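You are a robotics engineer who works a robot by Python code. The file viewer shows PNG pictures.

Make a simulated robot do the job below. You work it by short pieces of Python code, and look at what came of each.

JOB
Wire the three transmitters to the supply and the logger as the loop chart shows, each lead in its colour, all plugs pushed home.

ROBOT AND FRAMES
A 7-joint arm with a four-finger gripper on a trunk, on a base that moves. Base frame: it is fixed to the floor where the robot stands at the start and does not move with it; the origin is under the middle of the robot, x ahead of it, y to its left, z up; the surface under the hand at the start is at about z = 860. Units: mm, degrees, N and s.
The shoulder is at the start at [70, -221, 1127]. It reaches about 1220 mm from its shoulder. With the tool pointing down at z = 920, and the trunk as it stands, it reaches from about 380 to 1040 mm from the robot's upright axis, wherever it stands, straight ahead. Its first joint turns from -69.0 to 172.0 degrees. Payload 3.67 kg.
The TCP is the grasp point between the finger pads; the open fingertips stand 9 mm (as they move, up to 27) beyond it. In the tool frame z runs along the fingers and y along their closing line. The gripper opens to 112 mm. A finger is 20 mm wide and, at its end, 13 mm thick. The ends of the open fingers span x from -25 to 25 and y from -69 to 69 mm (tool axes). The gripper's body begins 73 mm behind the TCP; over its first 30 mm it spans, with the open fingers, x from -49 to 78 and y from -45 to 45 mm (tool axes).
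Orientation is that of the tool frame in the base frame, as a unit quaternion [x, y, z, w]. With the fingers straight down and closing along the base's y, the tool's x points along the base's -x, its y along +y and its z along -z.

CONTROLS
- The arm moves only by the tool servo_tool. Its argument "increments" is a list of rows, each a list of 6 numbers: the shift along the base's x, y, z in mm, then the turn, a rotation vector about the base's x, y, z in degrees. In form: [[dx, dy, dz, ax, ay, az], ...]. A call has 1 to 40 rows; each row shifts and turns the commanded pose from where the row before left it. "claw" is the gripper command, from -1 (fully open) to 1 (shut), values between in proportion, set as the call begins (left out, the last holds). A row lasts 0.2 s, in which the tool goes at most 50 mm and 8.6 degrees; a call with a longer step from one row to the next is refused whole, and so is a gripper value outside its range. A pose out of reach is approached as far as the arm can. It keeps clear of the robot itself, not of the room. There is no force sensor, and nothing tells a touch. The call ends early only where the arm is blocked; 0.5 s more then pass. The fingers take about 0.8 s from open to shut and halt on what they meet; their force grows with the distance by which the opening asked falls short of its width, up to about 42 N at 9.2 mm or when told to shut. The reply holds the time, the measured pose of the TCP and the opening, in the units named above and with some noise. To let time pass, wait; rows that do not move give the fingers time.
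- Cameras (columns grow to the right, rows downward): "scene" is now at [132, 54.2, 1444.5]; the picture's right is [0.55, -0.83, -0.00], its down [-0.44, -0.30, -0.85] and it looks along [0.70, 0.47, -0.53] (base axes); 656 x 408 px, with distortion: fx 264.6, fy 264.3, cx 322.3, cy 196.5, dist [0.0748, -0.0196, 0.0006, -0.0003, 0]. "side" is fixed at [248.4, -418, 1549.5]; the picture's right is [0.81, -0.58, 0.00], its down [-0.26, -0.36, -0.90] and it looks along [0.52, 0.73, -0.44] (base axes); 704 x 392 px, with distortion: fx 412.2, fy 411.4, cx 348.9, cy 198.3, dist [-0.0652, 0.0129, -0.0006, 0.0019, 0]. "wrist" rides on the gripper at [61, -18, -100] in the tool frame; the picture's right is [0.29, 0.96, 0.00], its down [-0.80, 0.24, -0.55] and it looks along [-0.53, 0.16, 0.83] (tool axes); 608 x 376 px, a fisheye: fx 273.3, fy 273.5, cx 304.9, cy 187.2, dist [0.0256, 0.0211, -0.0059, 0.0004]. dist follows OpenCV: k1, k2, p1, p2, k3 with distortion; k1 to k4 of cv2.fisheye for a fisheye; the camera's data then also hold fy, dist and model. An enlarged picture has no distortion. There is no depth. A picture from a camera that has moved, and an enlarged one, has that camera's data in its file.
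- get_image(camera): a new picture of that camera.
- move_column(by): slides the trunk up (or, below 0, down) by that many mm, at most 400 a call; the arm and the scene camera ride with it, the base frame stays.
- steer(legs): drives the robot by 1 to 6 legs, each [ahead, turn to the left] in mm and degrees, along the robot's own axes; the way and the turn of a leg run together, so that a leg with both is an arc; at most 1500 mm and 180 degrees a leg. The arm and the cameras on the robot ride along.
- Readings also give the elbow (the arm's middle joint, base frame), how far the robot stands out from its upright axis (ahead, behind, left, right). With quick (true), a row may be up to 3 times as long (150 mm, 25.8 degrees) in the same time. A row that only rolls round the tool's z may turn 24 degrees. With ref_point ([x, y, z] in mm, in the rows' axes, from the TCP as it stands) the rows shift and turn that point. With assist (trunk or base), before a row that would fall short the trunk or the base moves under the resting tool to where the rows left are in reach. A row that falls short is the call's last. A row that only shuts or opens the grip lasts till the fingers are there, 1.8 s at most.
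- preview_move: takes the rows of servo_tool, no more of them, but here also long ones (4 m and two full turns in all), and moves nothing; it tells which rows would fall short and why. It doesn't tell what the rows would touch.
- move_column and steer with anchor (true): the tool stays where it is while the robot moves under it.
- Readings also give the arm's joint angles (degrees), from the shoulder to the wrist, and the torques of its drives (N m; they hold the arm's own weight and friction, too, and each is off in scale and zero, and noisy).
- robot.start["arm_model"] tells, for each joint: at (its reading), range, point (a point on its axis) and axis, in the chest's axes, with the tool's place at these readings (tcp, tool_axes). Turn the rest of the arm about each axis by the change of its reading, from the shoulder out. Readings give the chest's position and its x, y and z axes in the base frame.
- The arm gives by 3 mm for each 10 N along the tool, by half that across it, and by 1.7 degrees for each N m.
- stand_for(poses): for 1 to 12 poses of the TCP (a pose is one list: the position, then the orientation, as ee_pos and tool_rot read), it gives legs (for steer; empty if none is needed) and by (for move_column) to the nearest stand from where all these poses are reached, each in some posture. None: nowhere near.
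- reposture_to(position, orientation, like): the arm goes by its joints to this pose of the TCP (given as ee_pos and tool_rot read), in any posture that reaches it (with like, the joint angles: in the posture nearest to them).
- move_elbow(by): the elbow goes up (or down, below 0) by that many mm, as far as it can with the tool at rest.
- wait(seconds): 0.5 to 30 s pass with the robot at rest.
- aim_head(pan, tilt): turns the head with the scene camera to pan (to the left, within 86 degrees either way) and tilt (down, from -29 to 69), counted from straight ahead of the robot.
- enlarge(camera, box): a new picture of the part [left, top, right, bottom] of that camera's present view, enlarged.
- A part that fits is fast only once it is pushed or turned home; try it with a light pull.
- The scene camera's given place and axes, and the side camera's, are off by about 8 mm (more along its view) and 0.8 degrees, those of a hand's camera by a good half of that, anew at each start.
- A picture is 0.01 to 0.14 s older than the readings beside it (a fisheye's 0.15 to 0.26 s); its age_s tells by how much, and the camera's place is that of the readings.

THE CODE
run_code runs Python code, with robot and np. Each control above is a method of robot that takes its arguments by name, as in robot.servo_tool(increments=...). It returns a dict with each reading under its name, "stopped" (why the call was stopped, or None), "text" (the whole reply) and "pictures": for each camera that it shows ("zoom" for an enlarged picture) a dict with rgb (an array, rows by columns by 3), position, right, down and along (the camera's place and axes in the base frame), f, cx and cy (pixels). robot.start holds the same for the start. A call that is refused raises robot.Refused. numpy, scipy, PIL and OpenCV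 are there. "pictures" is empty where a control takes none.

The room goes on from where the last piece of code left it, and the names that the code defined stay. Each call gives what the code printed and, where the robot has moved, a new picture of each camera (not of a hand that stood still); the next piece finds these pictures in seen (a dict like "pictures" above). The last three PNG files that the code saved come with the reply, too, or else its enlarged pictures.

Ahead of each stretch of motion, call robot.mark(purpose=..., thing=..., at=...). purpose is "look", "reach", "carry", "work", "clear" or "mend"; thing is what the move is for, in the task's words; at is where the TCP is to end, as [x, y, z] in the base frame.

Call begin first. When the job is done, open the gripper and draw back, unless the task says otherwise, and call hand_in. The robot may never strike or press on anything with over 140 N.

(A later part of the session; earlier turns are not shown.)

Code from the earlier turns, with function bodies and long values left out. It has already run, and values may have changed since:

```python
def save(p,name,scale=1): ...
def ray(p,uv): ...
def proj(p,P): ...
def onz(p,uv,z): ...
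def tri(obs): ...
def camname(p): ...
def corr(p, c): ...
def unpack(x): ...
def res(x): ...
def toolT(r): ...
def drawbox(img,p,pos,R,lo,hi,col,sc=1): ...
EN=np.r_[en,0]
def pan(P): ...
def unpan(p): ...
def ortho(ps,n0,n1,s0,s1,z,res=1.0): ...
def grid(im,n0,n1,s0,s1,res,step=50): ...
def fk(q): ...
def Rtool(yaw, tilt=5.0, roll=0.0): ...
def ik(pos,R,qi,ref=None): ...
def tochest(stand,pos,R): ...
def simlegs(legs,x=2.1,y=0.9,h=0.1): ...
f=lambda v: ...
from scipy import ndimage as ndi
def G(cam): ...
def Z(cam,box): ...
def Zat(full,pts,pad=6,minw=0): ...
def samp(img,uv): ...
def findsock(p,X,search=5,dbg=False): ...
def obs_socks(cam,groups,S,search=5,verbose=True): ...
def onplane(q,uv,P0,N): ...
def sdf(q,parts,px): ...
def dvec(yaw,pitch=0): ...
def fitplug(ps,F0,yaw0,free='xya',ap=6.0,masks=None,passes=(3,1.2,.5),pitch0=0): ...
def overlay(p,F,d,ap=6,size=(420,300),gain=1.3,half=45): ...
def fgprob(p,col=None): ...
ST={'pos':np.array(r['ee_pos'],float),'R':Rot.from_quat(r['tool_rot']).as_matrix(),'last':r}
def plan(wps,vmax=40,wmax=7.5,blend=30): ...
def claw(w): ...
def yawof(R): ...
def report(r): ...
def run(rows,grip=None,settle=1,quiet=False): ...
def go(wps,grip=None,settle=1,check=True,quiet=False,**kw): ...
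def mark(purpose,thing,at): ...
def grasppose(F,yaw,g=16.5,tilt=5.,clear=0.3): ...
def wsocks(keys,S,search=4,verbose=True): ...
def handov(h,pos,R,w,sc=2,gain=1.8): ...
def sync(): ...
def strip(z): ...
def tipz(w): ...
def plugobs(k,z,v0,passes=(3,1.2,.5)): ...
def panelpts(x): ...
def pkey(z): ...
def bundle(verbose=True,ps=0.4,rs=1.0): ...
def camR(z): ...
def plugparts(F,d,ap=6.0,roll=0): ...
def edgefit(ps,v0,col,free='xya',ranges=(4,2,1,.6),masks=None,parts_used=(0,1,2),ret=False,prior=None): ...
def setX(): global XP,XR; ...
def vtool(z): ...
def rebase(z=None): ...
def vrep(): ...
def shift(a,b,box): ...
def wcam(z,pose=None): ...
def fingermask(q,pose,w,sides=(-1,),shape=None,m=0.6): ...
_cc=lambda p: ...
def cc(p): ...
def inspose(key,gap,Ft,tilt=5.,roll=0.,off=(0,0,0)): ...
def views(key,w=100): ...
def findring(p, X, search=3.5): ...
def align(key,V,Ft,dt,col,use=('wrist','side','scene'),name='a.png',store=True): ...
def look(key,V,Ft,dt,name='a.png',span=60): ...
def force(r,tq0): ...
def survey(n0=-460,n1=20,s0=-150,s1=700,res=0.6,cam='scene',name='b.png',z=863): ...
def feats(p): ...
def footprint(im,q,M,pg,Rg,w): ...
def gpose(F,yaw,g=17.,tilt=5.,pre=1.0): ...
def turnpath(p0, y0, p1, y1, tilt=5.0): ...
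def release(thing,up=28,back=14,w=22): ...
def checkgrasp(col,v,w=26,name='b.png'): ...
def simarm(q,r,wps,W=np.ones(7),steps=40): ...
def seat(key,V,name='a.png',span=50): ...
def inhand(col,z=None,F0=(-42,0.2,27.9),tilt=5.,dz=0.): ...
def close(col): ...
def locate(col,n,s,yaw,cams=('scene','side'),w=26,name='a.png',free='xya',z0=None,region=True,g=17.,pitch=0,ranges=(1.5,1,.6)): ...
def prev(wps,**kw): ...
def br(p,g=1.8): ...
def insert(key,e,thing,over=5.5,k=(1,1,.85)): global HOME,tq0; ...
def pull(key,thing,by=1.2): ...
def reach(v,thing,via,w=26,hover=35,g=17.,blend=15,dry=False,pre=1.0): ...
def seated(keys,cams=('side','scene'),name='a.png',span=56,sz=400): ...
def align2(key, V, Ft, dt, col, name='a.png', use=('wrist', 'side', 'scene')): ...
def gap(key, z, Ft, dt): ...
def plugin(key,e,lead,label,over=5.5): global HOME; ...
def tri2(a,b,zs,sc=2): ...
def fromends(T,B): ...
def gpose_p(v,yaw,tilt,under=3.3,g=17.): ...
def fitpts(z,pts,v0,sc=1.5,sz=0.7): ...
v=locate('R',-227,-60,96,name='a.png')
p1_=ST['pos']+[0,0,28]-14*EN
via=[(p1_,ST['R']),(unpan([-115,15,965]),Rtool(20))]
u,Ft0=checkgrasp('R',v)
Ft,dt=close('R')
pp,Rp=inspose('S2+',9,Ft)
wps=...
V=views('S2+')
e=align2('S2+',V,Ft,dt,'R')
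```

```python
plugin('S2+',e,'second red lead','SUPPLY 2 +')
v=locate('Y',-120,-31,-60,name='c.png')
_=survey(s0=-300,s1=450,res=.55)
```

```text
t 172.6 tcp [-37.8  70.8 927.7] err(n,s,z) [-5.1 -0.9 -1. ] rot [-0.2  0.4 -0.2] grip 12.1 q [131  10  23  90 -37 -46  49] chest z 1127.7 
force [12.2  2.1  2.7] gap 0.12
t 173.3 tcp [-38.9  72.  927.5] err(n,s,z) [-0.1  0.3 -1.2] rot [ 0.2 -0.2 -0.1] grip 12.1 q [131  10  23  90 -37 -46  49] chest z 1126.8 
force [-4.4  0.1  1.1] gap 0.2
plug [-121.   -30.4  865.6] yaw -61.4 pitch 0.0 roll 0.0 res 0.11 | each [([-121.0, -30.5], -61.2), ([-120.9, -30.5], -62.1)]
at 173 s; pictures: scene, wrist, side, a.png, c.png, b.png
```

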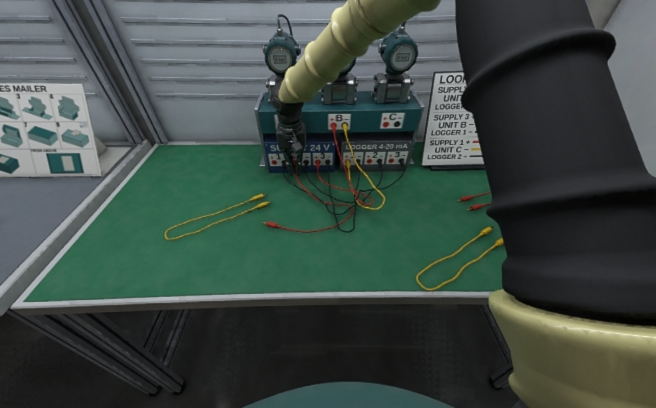

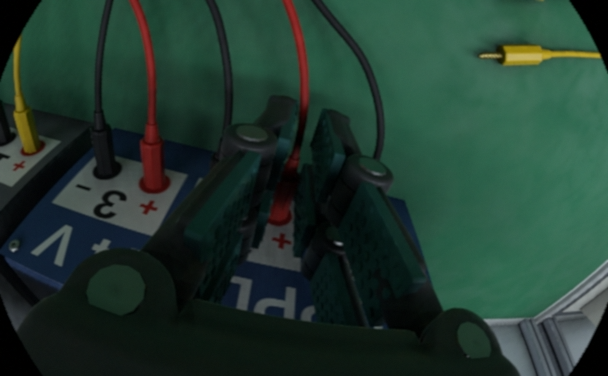

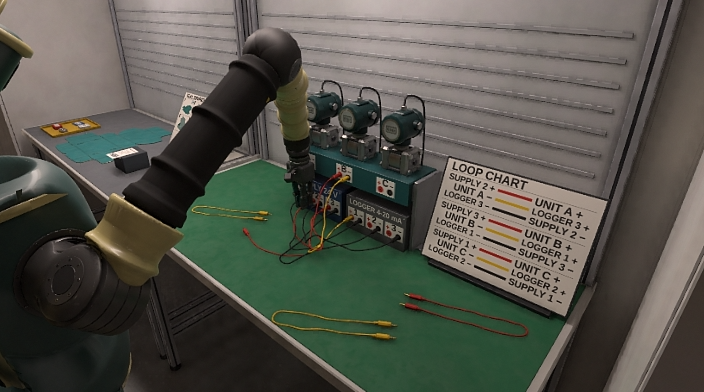

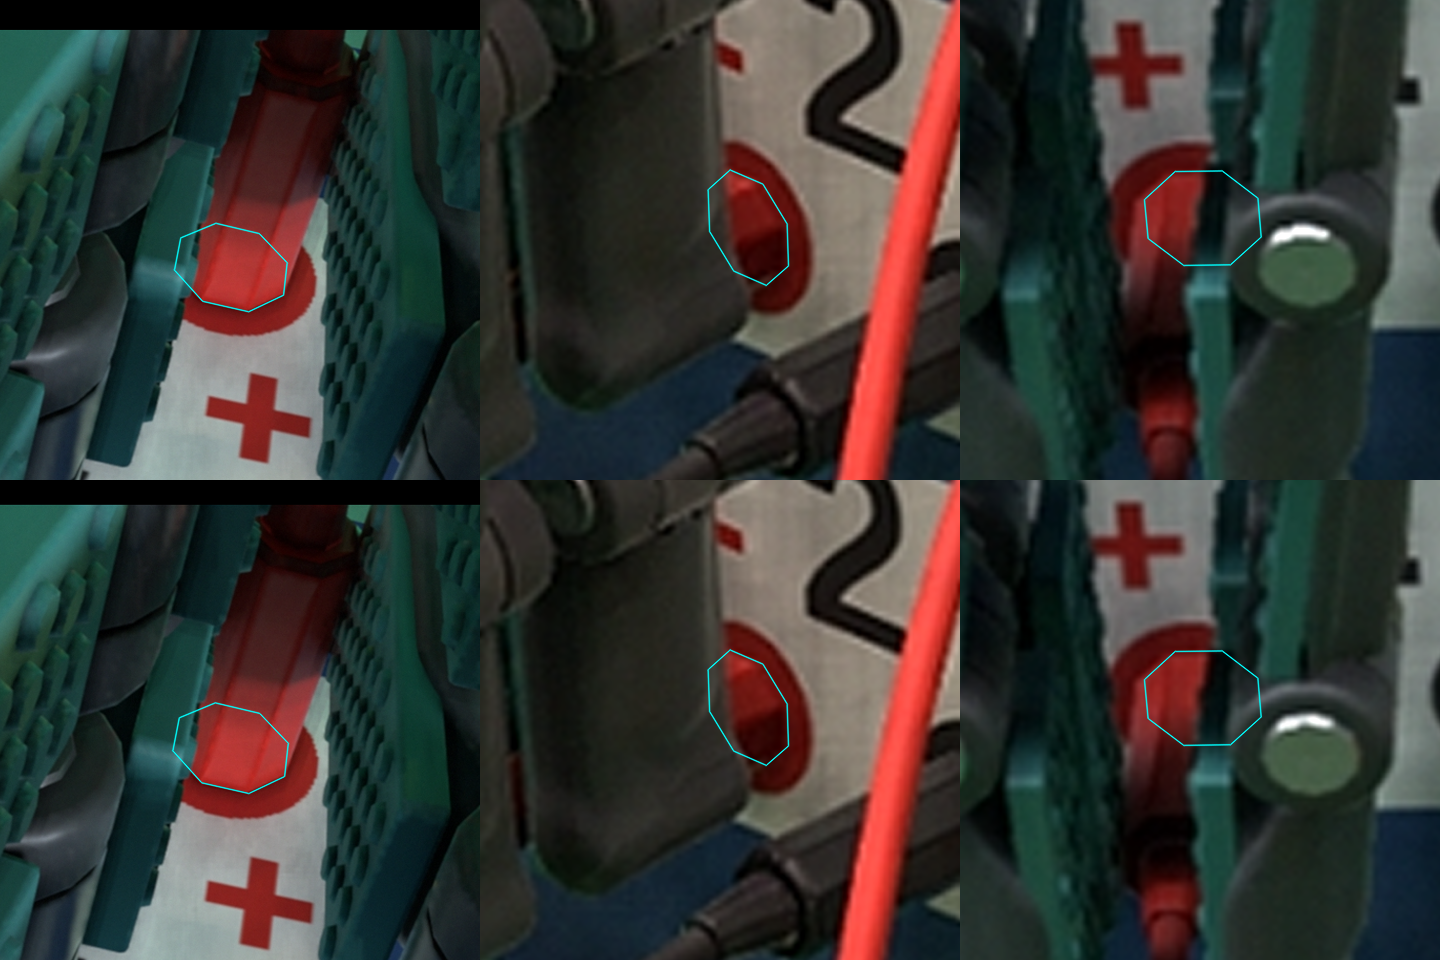

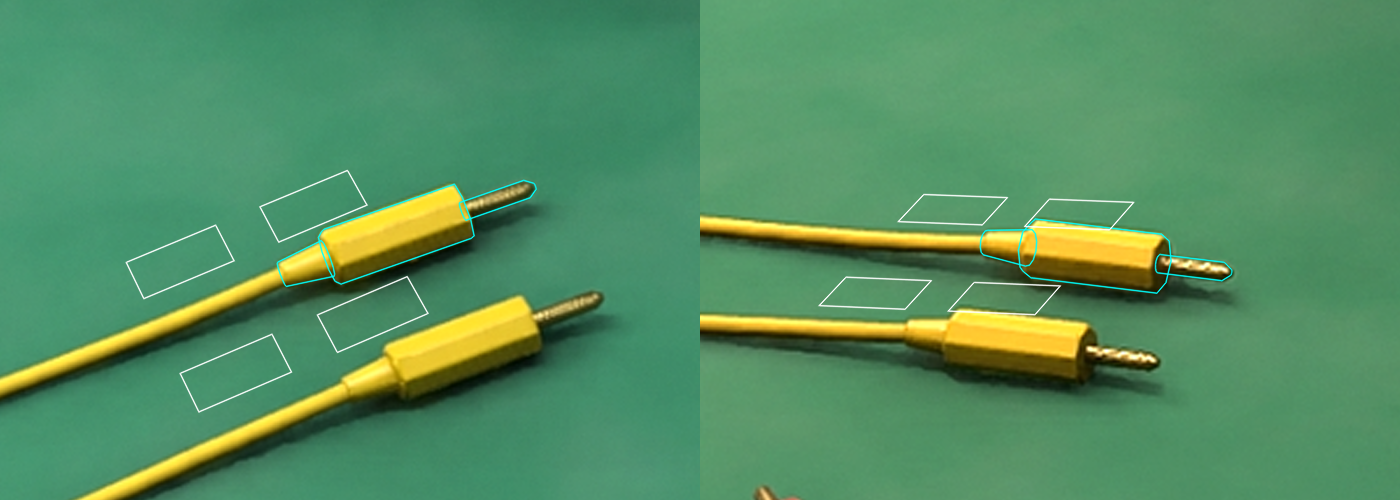

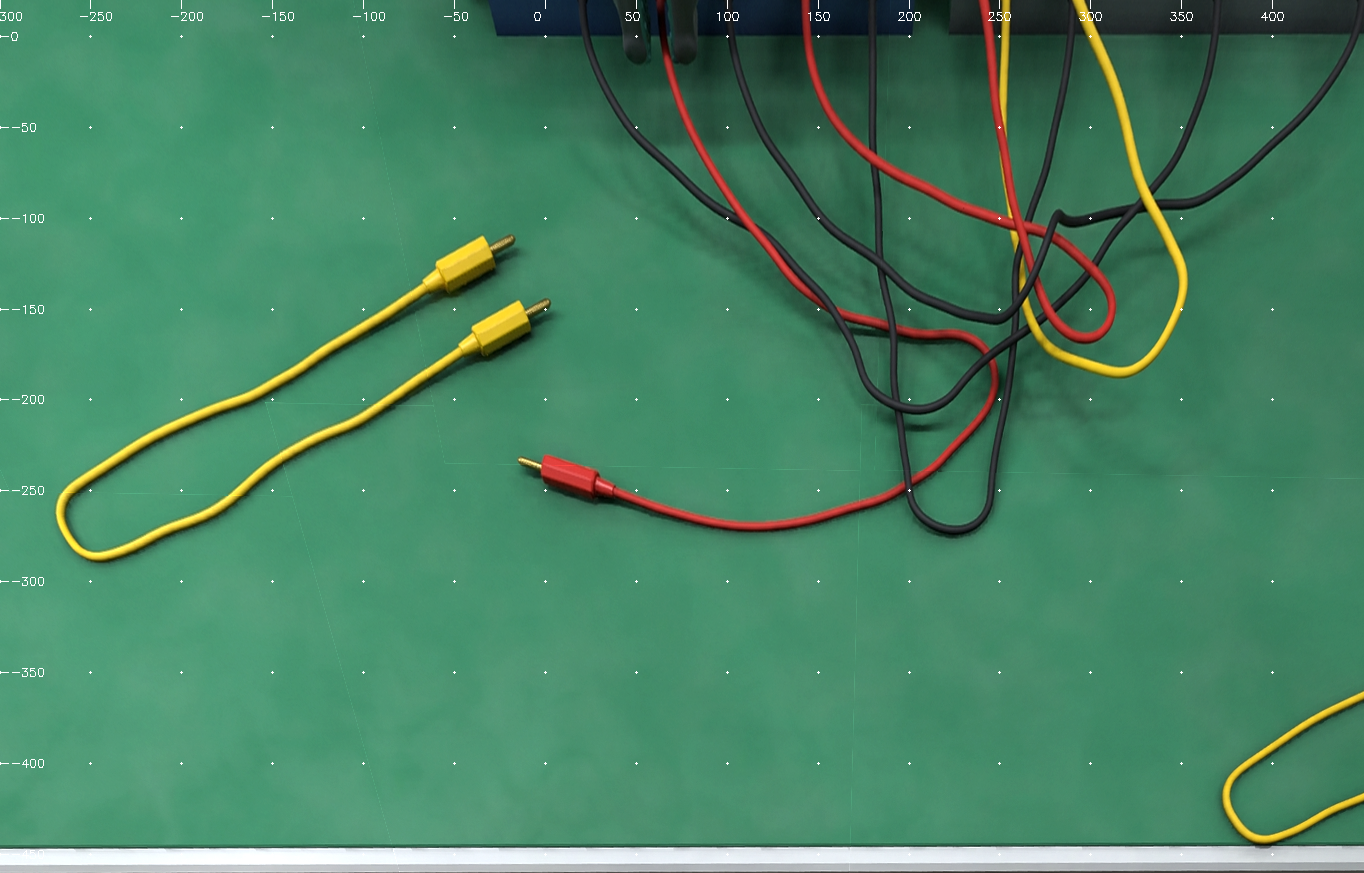

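```python
import inspect
im=survey(s0=-220,s1=680,res=.62)
save(G('scene')['rgb'],'c.png')
save(G('side')['rgb'],'a.png')
```

```text
at 173 s; pictures: b.png, c.png, a.png
```

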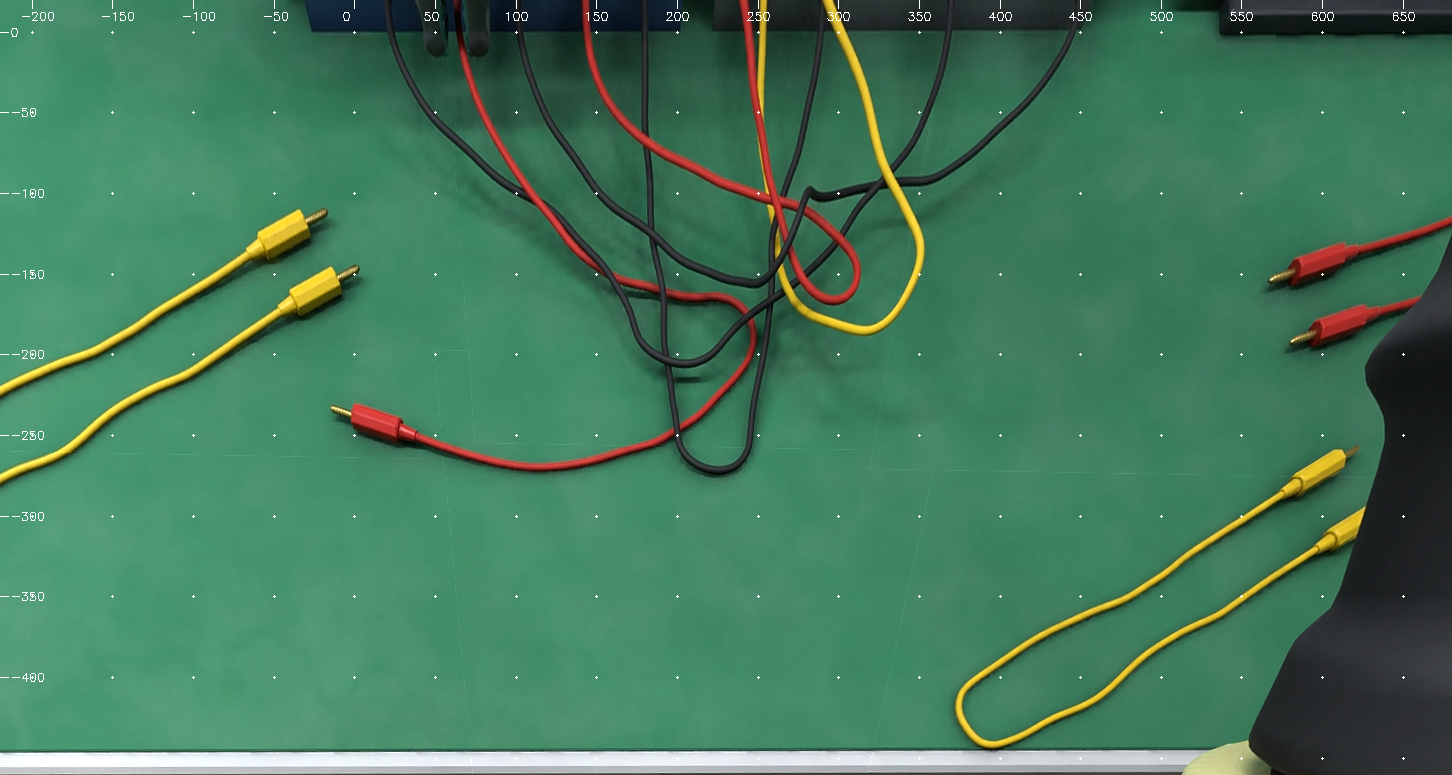

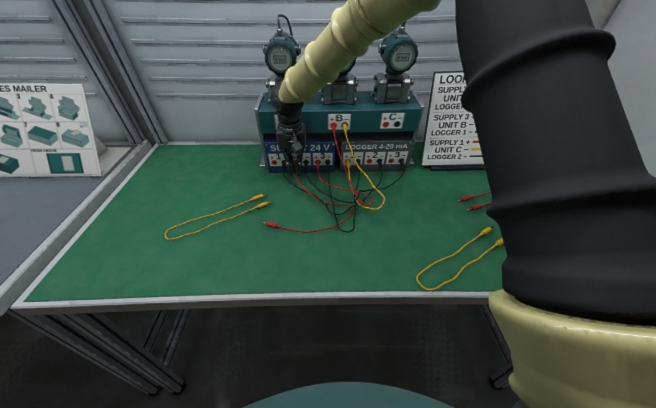

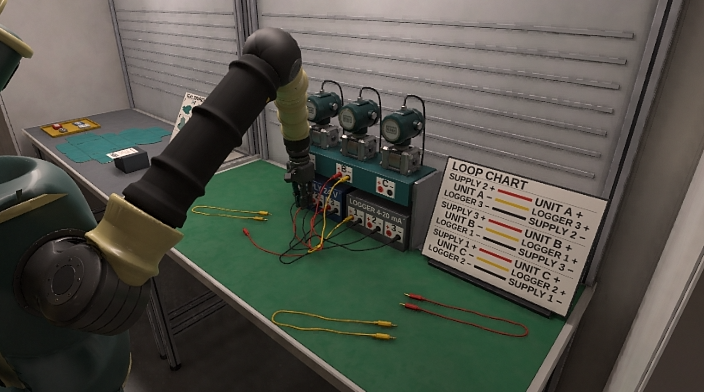

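```python
p1_=ST['pos']+[0,0,28]-14*EN
pg,Rg=gpose(v[:3],v[3]);print(pan(pg))
via=[(p1_,ST['R']),(unpan([-85,25,958]),Rtool(-30))]
reach(v,'',via,dry=True)
release('second red lead, plug in SUPPLY 2 +',w=21)
reach(v,'second yellow lead, first plug (for UNIT A -)',via,hover=35,blend=15)
u,Ft0=checkgrasp('Y',v)
```

```text
[-142.2  -69.3  888.8]
(11, 'every row is in reach')
(array([134.,  11.,  23.,  92., -36., -47.,  50.]), array([-355.,  340., 1460.]))
(array([136.,   1.,  19.,  93., -25., -46.,  77.]), array([-387.,  259., 1480.]))
(array([136., -13.,  18.,  91., -12., -45., 107.]), array([-427.,  143., 1465.]))
(array([134., -14.,  17.,  91., -12., -43., 107.]), array([-418.,  135., 1450.]))
t 178.2 tcp [-141.2  -70.   889.4] err(n,s,z) [ 1.  -0.8  0.6] rot [ 0.1 -0.   0.1] grip 26.0 q [133 -14  17  90 -12 -43 107] chest z 1126.4 
elbow [-415.6  135.  1445.8]
plug in open hand [-43.   -0.6  28.1] dyaw 0.8 res 0.05 167 shift [-0.   1.2  0. ]
at 178 s; pictures: scene, wrist, side, b.png
```

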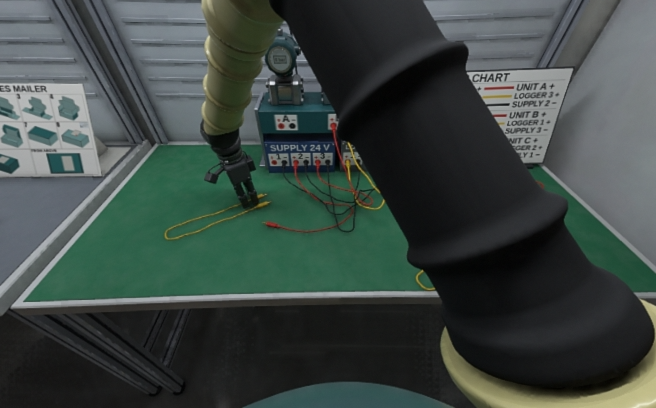

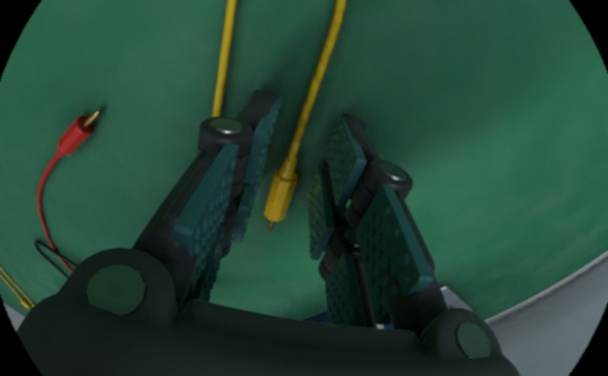

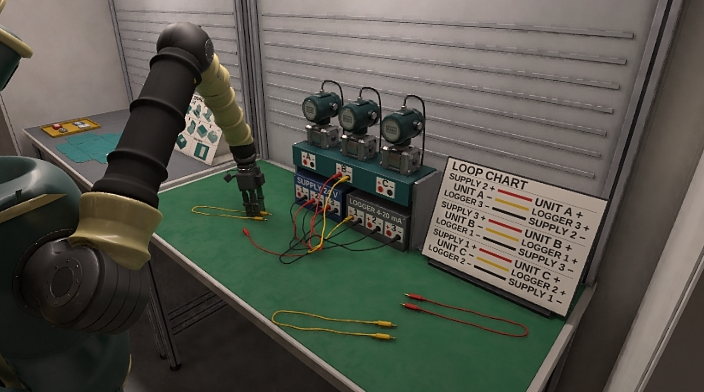

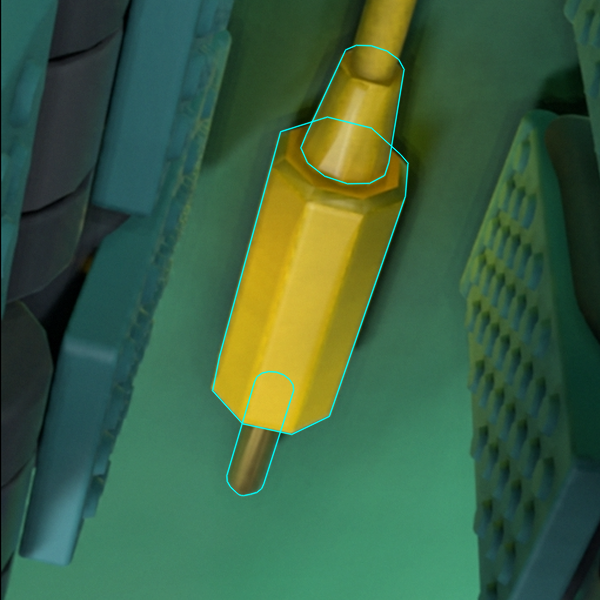

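```python
Ft,dt=close('Y')
key='A-';pp,Rp=inspose(key,9,Ft);print(pan(pp))
mark('carry','second yellow lead, plug to UNIT A -',pp)
go([(ST['pos']+[0,0,50],Rtool(-55)),(unpan([-115,20,1035]),Rtool(-15)),(pp-25*EN,Rp),(pp,Rp)],settle=2,vmax=30,blend=20)
V=views(key); e=align2(key,V,Ft,dt,'Y')
```

```text
t 179.4 tcp [-141.8  -70.4  888.4] err(n,s,z) [ 0.4 -1.1 -0.4] rot [ 0.1 -0.   0.1] grip 12.1 q [133 -14  17  90 -12 -43 107] chest z 1126.3 
in hand F [-44.9, 0.23, 28.22] yaw 0.43 res 0.08 85
[ -67.1   69.6 1062.5]
t 182.7 tcp [ -67.2   70.1 1061.8] err(n,s,z) [-0.1  0.5 -0.7] rot [ 0.1  0.2 -0.3] grip 12.1 q [141  12  26  92 -34 -56  49] chest z 1126.4 
wrist: sock [ 0.  -0.   1.3] ring 63 n 29 res 0.08 | side: sock [-0.  -0.2 -0.1] ring 50 n 41 res 0.06 | scene: unused (15)
tip - socket (n,s,z) [-10.24, 0.34, 0.03] vs commanded [-1.2  0.5  0. ] resid [ 0.2 -0.3  0.7 -0.7]
at 183 s; pictures: scene, wrist, side, c.png, a.png
```

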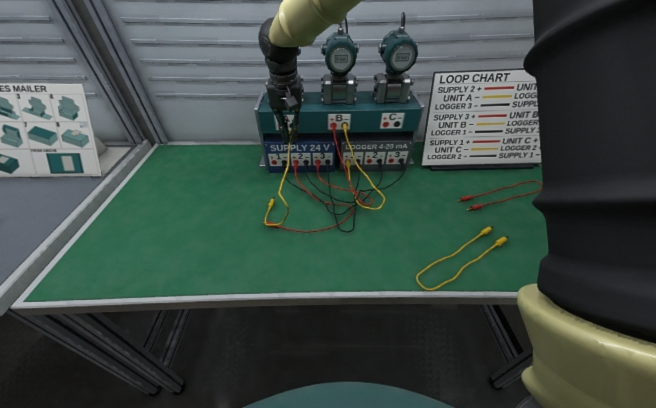

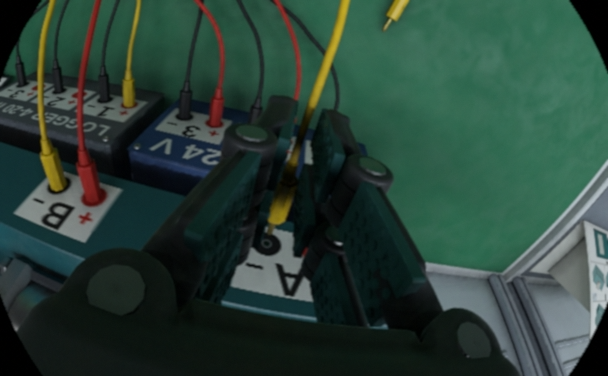

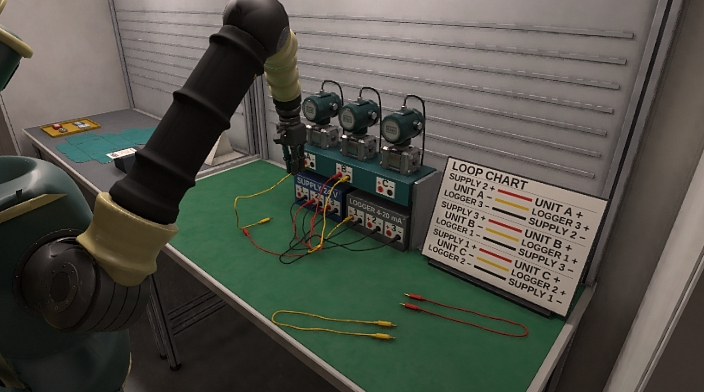

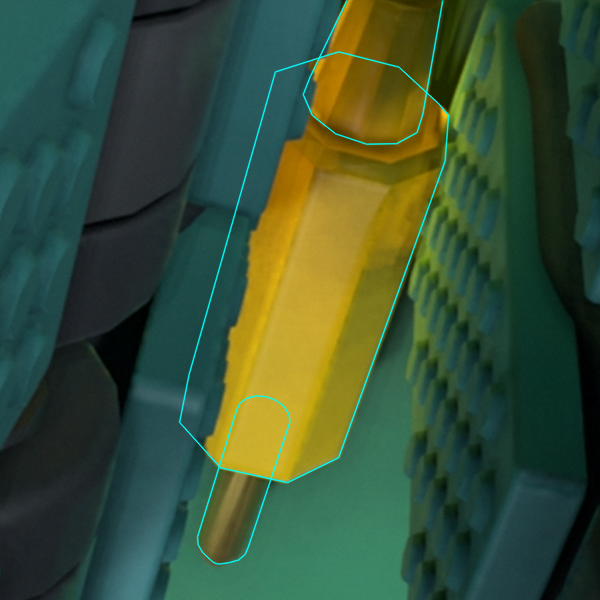

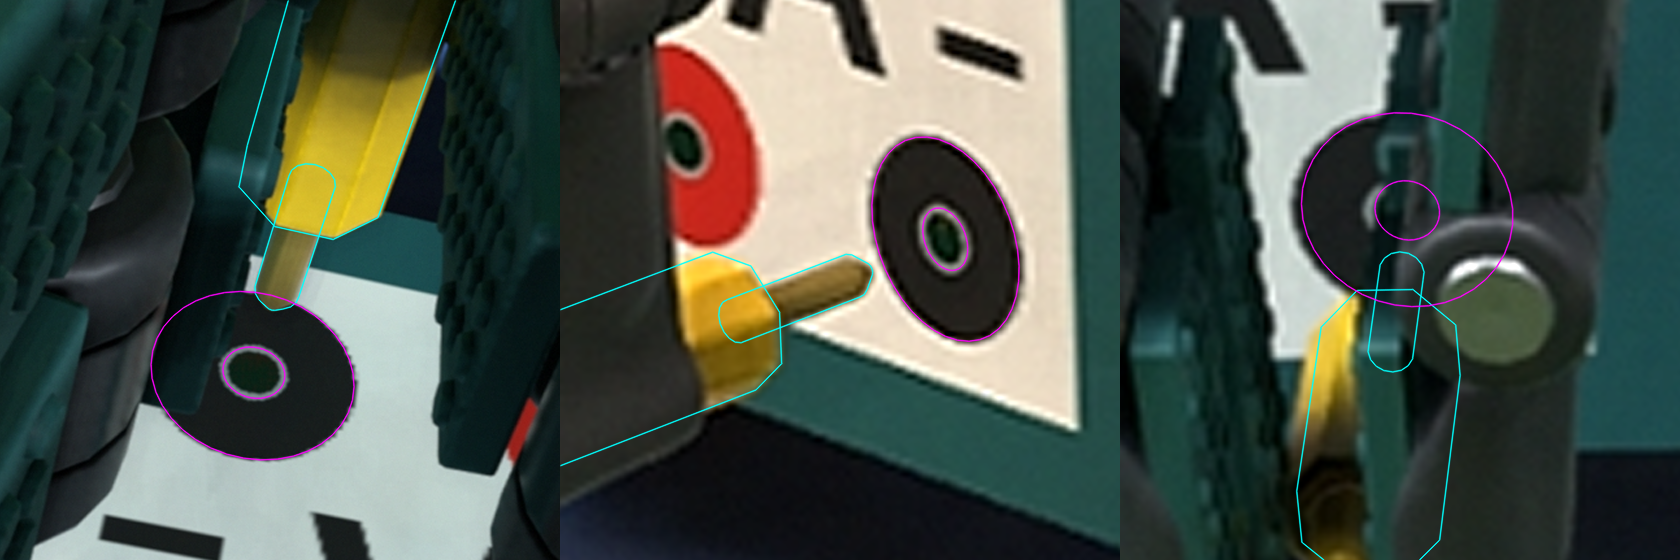

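```python
plugin(key,e,'second yellow lead','UNIT A -')
im=survey(s0=-220,s1=680,res=.62)
```

```text
t 184.8 tcp [ -40.    70.  1061.6] err(n,s,z) [-4.   0.7 -0.9] rot [-0.3  0.5 -0.2] grip 12.1 q [138  12  26  87 -33 -58  46] chest z 1126.1 
force [14.8 -0.3  1. ] gap 0.37
t 185.6 tcp [ -42.    70.3 1060.6] err(n,s,z) [ 0.5  1.  -1.9] rot [ 0.  -0.2 -0.3] grip 12.1 q [139  12  26  88 -34 -57  47] chest z 1125.8 
force [-1.9 -4.6  0.2] gap 0.67
at 186 s; pictures: scene, wrist, side, a.png, b.png
```

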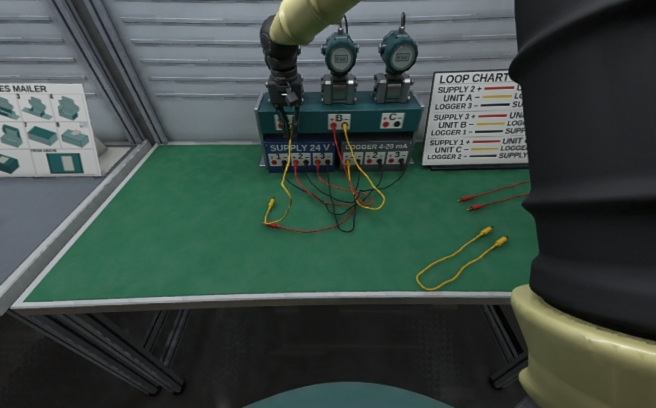

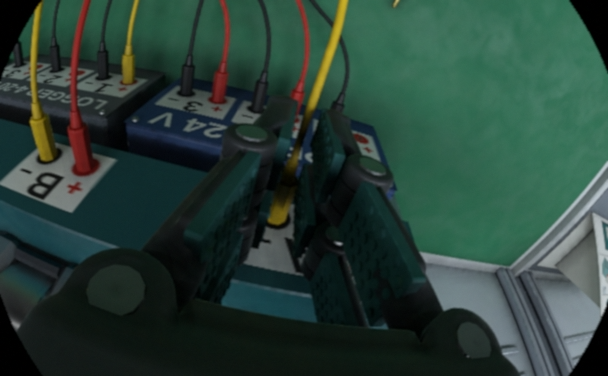

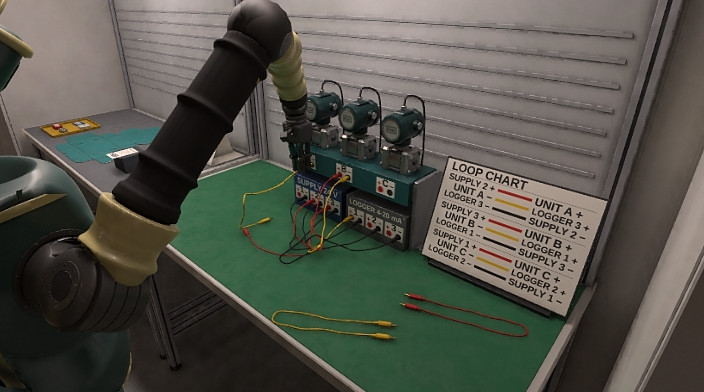

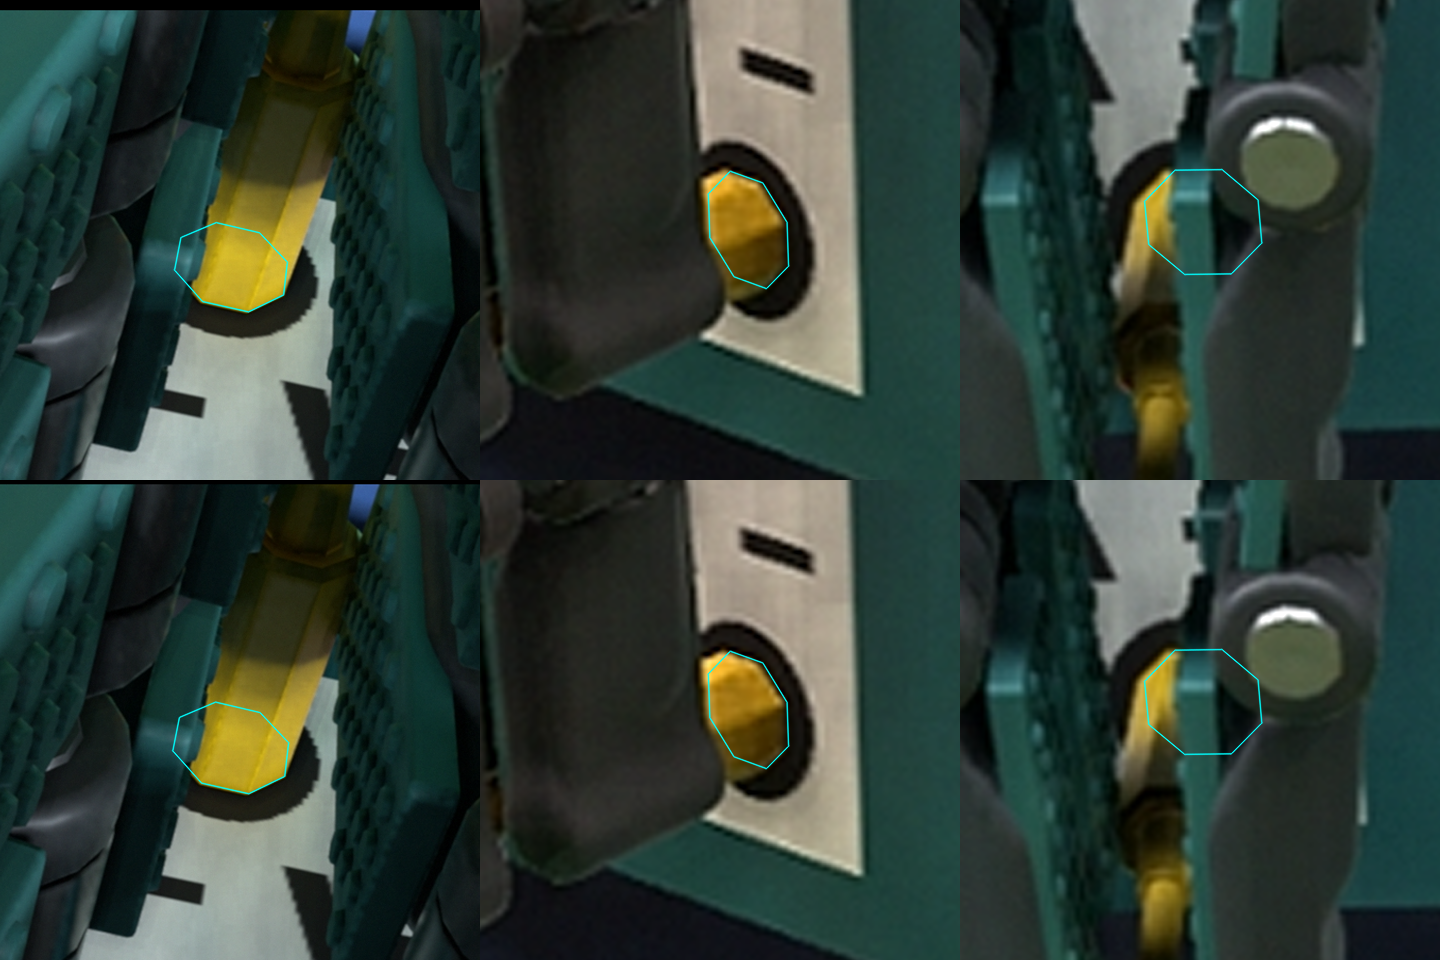

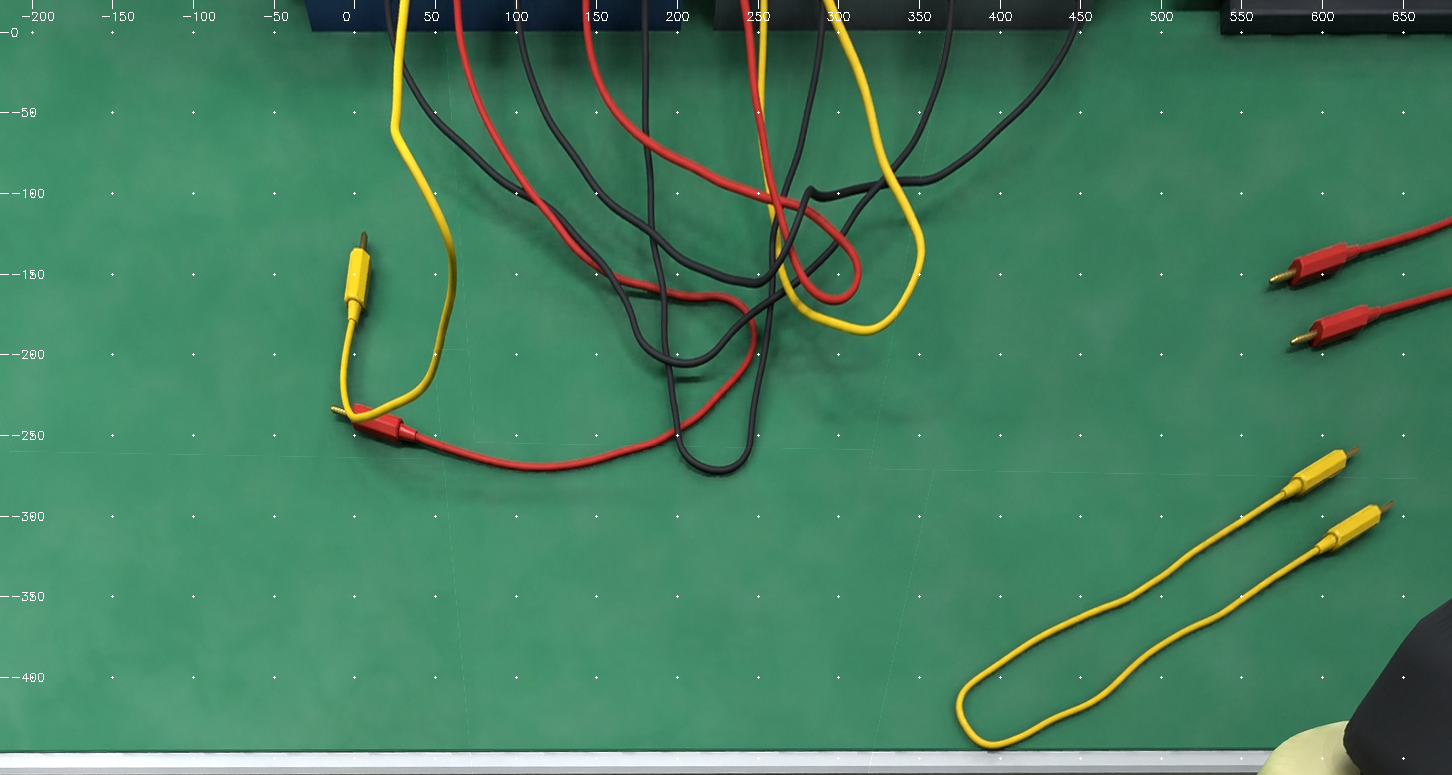

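```python
v=locate('Y',-137,4,-5,name='a.png')
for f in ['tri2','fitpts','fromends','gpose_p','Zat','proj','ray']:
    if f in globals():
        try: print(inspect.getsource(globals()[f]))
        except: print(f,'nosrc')
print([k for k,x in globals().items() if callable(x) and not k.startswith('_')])
pts=[unpan([n,s,z]) for n in(-330,0) for s in(-40,120) for z in(860,1050)]
za=Zat(G('scene'),pts,2);zb=Zat(G('side'),pts,2)
print(za['rgb'].shape,zb['rgb'].shape)
save(br(za,1.3),'b.png');save(br(zb,1.3),'c.png')
```

```text
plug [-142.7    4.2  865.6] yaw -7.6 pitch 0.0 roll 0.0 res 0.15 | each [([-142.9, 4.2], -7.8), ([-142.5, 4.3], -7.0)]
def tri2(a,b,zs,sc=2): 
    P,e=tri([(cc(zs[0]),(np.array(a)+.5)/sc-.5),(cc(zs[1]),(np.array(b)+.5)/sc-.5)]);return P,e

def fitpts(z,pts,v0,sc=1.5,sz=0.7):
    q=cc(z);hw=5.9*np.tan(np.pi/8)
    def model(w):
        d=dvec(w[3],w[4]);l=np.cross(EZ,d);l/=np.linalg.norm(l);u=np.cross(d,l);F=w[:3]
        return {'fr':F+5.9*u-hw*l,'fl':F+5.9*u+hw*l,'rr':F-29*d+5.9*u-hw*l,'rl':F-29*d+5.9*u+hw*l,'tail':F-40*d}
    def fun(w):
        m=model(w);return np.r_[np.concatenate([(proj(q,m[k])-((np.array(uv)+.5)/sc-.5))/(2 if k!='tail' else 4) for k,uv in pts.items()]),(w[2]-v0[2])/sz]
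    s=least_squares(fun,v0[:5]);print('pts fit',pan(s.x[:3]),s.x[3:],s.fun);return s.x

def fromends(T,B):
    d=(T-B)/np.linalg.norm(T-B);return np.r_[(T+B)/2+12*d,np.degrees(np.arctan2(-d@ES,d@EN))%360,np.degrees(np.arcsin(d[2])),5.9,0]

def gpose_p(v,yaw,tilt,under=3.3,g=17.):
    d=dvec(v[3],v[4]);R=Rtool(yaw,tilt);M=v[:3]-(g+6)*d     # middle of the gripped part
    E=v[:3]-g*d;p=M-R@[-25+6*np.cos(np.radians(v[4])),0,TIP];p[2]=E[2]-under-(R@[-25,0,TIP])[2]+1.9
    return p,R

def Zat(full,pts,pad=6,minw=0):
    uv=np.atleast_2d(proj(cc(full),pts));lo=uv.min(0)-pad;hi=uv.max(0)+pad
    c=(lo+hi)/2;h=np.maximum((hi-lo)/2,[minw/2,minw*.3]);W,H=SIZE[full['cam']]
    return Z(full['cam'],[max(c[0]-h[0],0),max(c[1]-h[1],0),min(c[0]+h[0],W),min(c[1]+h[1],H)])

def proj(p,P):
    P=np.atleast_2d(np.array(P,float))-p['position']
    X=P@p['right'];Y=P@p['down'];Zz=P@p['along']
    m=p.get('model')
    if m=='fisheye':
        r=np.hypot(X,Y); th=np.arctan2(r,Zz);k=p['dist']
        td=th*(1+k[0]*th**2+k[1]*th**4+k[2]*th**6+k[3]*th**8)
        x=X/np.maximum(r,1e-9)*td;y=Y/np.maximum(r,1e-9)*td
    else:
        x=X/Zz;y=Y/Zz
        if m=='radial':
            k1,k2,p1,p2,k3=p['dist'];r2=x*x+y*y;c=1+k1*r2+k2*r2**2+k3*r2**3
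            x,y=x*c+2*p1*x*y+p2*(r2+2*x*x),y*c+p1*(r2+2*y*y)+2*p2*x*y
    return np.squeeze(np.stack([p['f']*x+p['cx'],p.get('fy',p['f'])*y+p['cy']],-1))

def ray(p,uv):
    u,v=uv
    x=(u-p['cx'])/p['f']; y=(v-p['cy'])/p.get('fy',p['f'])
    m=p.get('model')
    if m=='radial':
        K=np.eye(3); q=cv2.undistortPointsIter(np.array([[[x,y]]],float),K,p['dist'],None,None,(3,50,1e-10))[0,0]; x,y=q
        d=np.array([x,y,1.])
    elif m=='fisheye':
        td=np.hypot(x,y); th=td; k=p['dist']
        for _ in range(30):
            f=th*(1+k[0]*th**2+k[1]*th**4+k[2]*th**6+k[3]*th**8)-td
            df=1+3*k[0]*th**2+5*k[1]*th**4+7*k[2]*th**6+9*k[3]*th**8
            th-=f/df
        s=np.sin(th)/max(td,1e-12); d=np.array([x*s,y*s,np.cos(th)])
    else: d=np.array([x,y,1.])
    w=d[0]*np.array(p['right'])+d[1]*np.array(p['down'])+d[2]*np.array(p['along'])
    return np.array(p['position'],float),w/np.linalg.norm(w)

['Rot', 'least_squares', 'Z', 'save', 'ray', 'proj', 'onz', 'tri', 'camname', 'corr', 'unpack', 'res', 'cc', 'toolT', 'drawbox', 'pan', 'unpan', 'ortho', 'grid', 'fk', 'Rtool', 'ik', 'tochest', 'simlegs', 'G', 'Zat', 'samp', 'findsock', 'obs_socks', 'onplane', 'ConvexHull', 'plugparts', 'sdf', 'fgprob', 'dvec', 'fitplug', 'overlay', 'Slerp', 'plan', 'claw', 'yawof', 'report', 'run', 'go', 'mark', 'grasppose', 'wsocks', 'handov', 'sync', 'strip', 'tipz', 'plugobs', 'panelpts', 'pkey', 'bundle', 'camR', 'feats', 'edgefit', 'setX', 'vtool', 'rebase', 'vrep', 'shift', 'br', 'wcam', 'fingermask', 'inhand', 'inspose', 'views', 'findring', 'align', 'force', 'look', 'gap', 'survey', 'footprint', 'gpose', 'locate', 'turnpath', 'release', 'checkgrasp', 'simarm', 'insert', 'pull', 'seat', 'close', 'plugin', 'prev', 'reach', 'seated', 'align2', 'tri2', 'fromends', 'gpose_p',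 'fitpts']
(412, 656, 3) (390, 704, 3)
at 186 s; pictures: a.png, b.png, c.png
```

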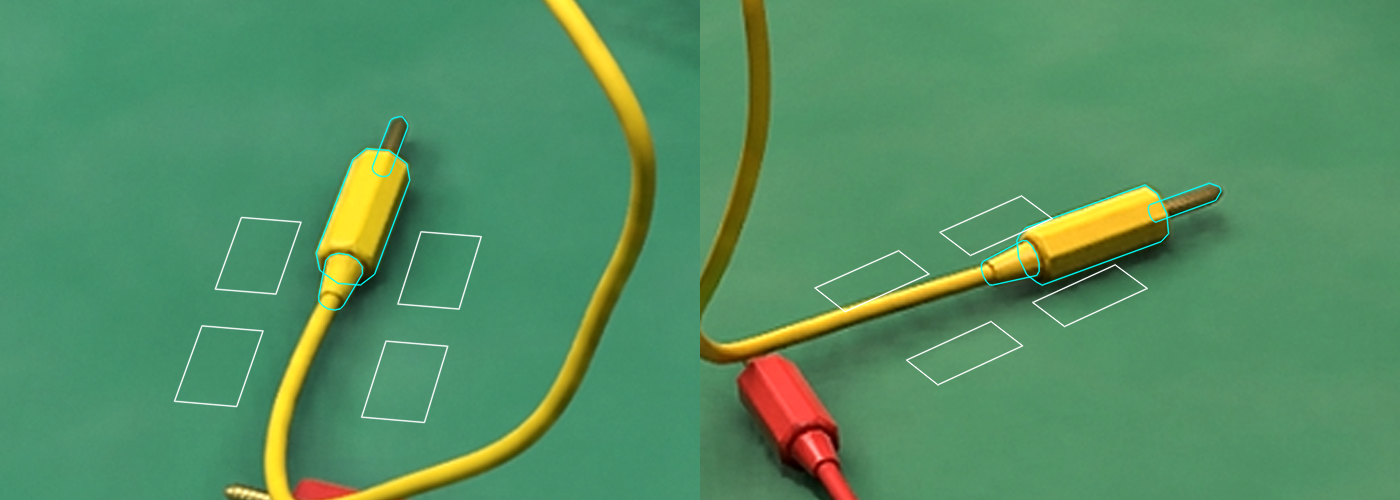

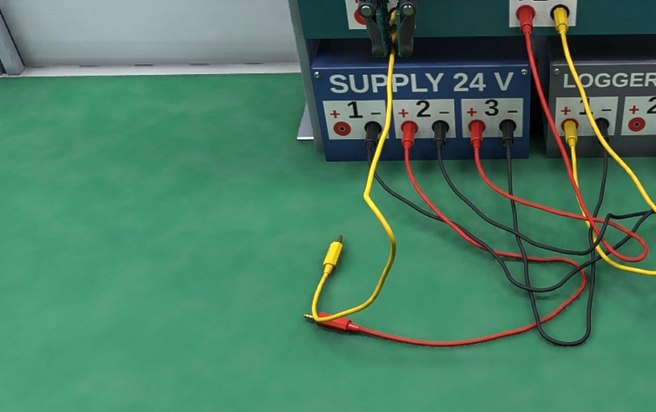

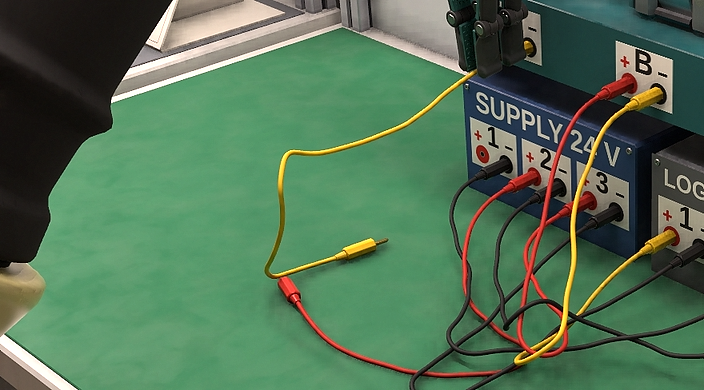

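```python
def dens(pl,step=1.):
    pl=np.array(pl,float);L=np.r_[0,np.cumsum(np.linalg.norm(np.diff(pl,axis=0),axis=1))];t=np.arange(0,L[-1],step)
    return np.stack([np.interp(t,L,pl[:,j]) for j in range(pl.shape[1])],1)
def tricurve(za,A,zb,B,step=3):
    A=dens(A,step);B=dens(B,step);qa,qb=cc(za),cc(zb)
    ra=[ray(qa,a) for a in A];rb=[ray(qb,b) for b in B];oa,ob=ra[0][0],rb[0][0];da=np.array([r[1] for r in ra]);db=np.array([r[1] for r in rb])
    N=np.cross(da[:,None],db[None]);C=np.abs(N@(ob-oa))/np.linalg.norm(N,axis=2)
    D=np.full(C.shape,1e18);D[0,0]=C[0,0];bk={}
    for i in range(len(A)):
        for j in range(len(B)):
            if i==j==0: continue
            c=[(D[i-1,j-1]+0,(i-1,j-1))] if i and j else []
            if i: c.append((D[i-1,j]+.5,(i-1,j)))
            if j: c.append((D[i,j-1]+.5,(i,j-1)))
            m=min(c);D[i,j]=m[0]+C[i,j];bk[i,j]=m[1]
    ij=(len(A)-1,len(B)-1);path=[ij]
    while ij!=(0,0): ij=bk[ij];path.append(ij)
    out=[]
    for i,j in path[::-1]:
        t=np.linalg.lstsq(np.stack([da[i],-db[j]],1),ob-oa,rcond=None)[0];out.append((oa+t[0]*da[i]+ob+t[1]*db[j])/2)
    return ndi.uniform_filter1d(np.array(out),5,axis=0,mode='nearest')
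A=[(393,55),(389,100),(385,140),(372,172),(367,195),(380,218),(393,243),(385,275),(370,302),(345,314),(318,318),(314,305),(325,275)]
B=[(470,75),(440,100),(400,127),(350,145),(300,153),(286,158),(280,190),(279,230),(268,268),(280,274),(335,259)]
Cv=tricurve(za,A,zb,B);Cd=dens(Cv,20);print(np.array([pan(p) for p in Cd]).round(), len(Cd)*20)
pg,Rg=gpose(v[:3],v[3]);print(pan(pg));print(((Cd-pg)@Rg).round())
```

```text
[[ -68.   69. 1033.]
 [ -86.   68. 1025.]
 [-105.   68. 1019.]
 [-125.   68. 1014.]
 [-144.   67. 1010.]
 [-164.   67. 1009.]
 [-184.   64. 1008.]
 [-203.   61. 1008.]
 [-223.   61. 1012.]
 [-242.   62. 1016.]
 [-261.   67. 1020.]
 [-276.   76. 1011.]
 [-285.   82.  995.]
 [-284.   77.  976.]
 [-284.   70.  957.]
 [-284.   61.  939.]
 [-280.   49.  924.]
 [-274.   36.  910.]
 [-267.   21.  899.]
 [-256.    9.  887.]
 [-242.    0.  876.]
 [-224.   -5.  869.]
 [-204.   -4.  866.]
 [-185.   -3.  863.]] 480
[-186.5   -1.6  888.8]
[[-139.  -55. -133.]
 [-120.  -56. -127.]
 [-101.  -58. -122.]
 [ -81.  -61. -119.]
 [ -62.  -63. -116.]
 [ -42.  -65. -117.]
 [ -22.  -65. -117.]
 [  -2.  -65. -119.]
 [  17.  -67. -125.]
 [  36.  -70. -131.]
 [  53.  -77. -136.]
 [  67.  -89. -129.]
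 [  77.  -96. -113.]
 [  79.  -91.  -94.]
 [  81.  -84.  -75.]
 [  84.  -75.  -58.]
 [  83.  -63.  -42.]
 [  80.  -49.  -29.]
 [  75.  -33.  -17.]
 [  67.  -20.   -4.]
 [  56.   -9.    8.]
 [  39.   -2.   16.]
 [  20.   -0.   21.]
 [   1.    2.   26.]]
at 186 s; pictures: none, as the robot has not moved
```

```python
p1_=ST['pos']+[0,0,24]-16*EN
via=[(p1_,ST['R']),(unpan([-125,-8,1085]),Rtool(-3)),(unpan([-180,-8,990]),Rtool(-7))]
reach(v,'',via,dry=True)
release('second yellow lead, plug in UNIT A -',w=23)
reach(v,'second yellow lead, second plug (for LOGGER 3 +)',via,hover=40,blend=18)
u,Ft0=checkgrasp('Y',v)
```

```text
(10, 'every row is in reach')
(array([142.,  12.,  27.,  89., -33., -58.,  47.]), array([-400.,  366., 1507.]))
(array([144.,   6.,  29.,  93., -30., -56.,  56.]), array([-427.,  312., 1527.]))
(array([143.,   2.,  27., 103., -31., -44.,  65.]), array([-429.,  277., 1521.]))
(array([139.,  -0.,  24., 106., -32., -37.,  68.]), array([-409.,  252., 1498.]))
(array([137.,  -2.,  23., 106., -33., -34.,  68.]), array([-399.,  239., 1483.]))
t 190.7 tcp [-187.8   -5.5  895.2] err(n,s,z) [-1.2 -3.9  6.4] rot [ 1.  -0.7 -0.1] grip 26.5 q [137  -2  23 106 -34 -32  70] chest z 1127.7 
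elbow [-401.   236.6 1488.3]
Traceback (most recent call last):
  File "code90", line 6, in <module>
    u,Ft0=checkgrasp('Y',v)
          ~~~~~~~~~~^^^^^^^
  File "code36", line 40, in checkgrasp
    u,e,n,_=edgefit([z],np.r_[v[:3],v[3],0,5.9],col,'xya',masks=[M],ret=True)
            ~~~~~~~^^^^^^^^^^^^^^^^^^^^^^^^^^^^^^^^^^^^^^^^^^^^^^^^^^^^^^^^^^
  File "code24", line 40, in edgefit
    ts=np.arange(-rg*k-3,rg*k+3.01,.5);UV=pt[:,None,:]+ts[None,:,None]*nr[:,None,:]
                                                       ~~~~~~~~~~~~~~~^~~~~~~~~~~~~
numpy._core._exceptions._ArrayMemoryError: Unable to allocate 38.5 GiB for an array with shape (4815425, 536, 2) and data type float64
at 191 s; pictures: scene, wrist, side, 777_zoom.png
```

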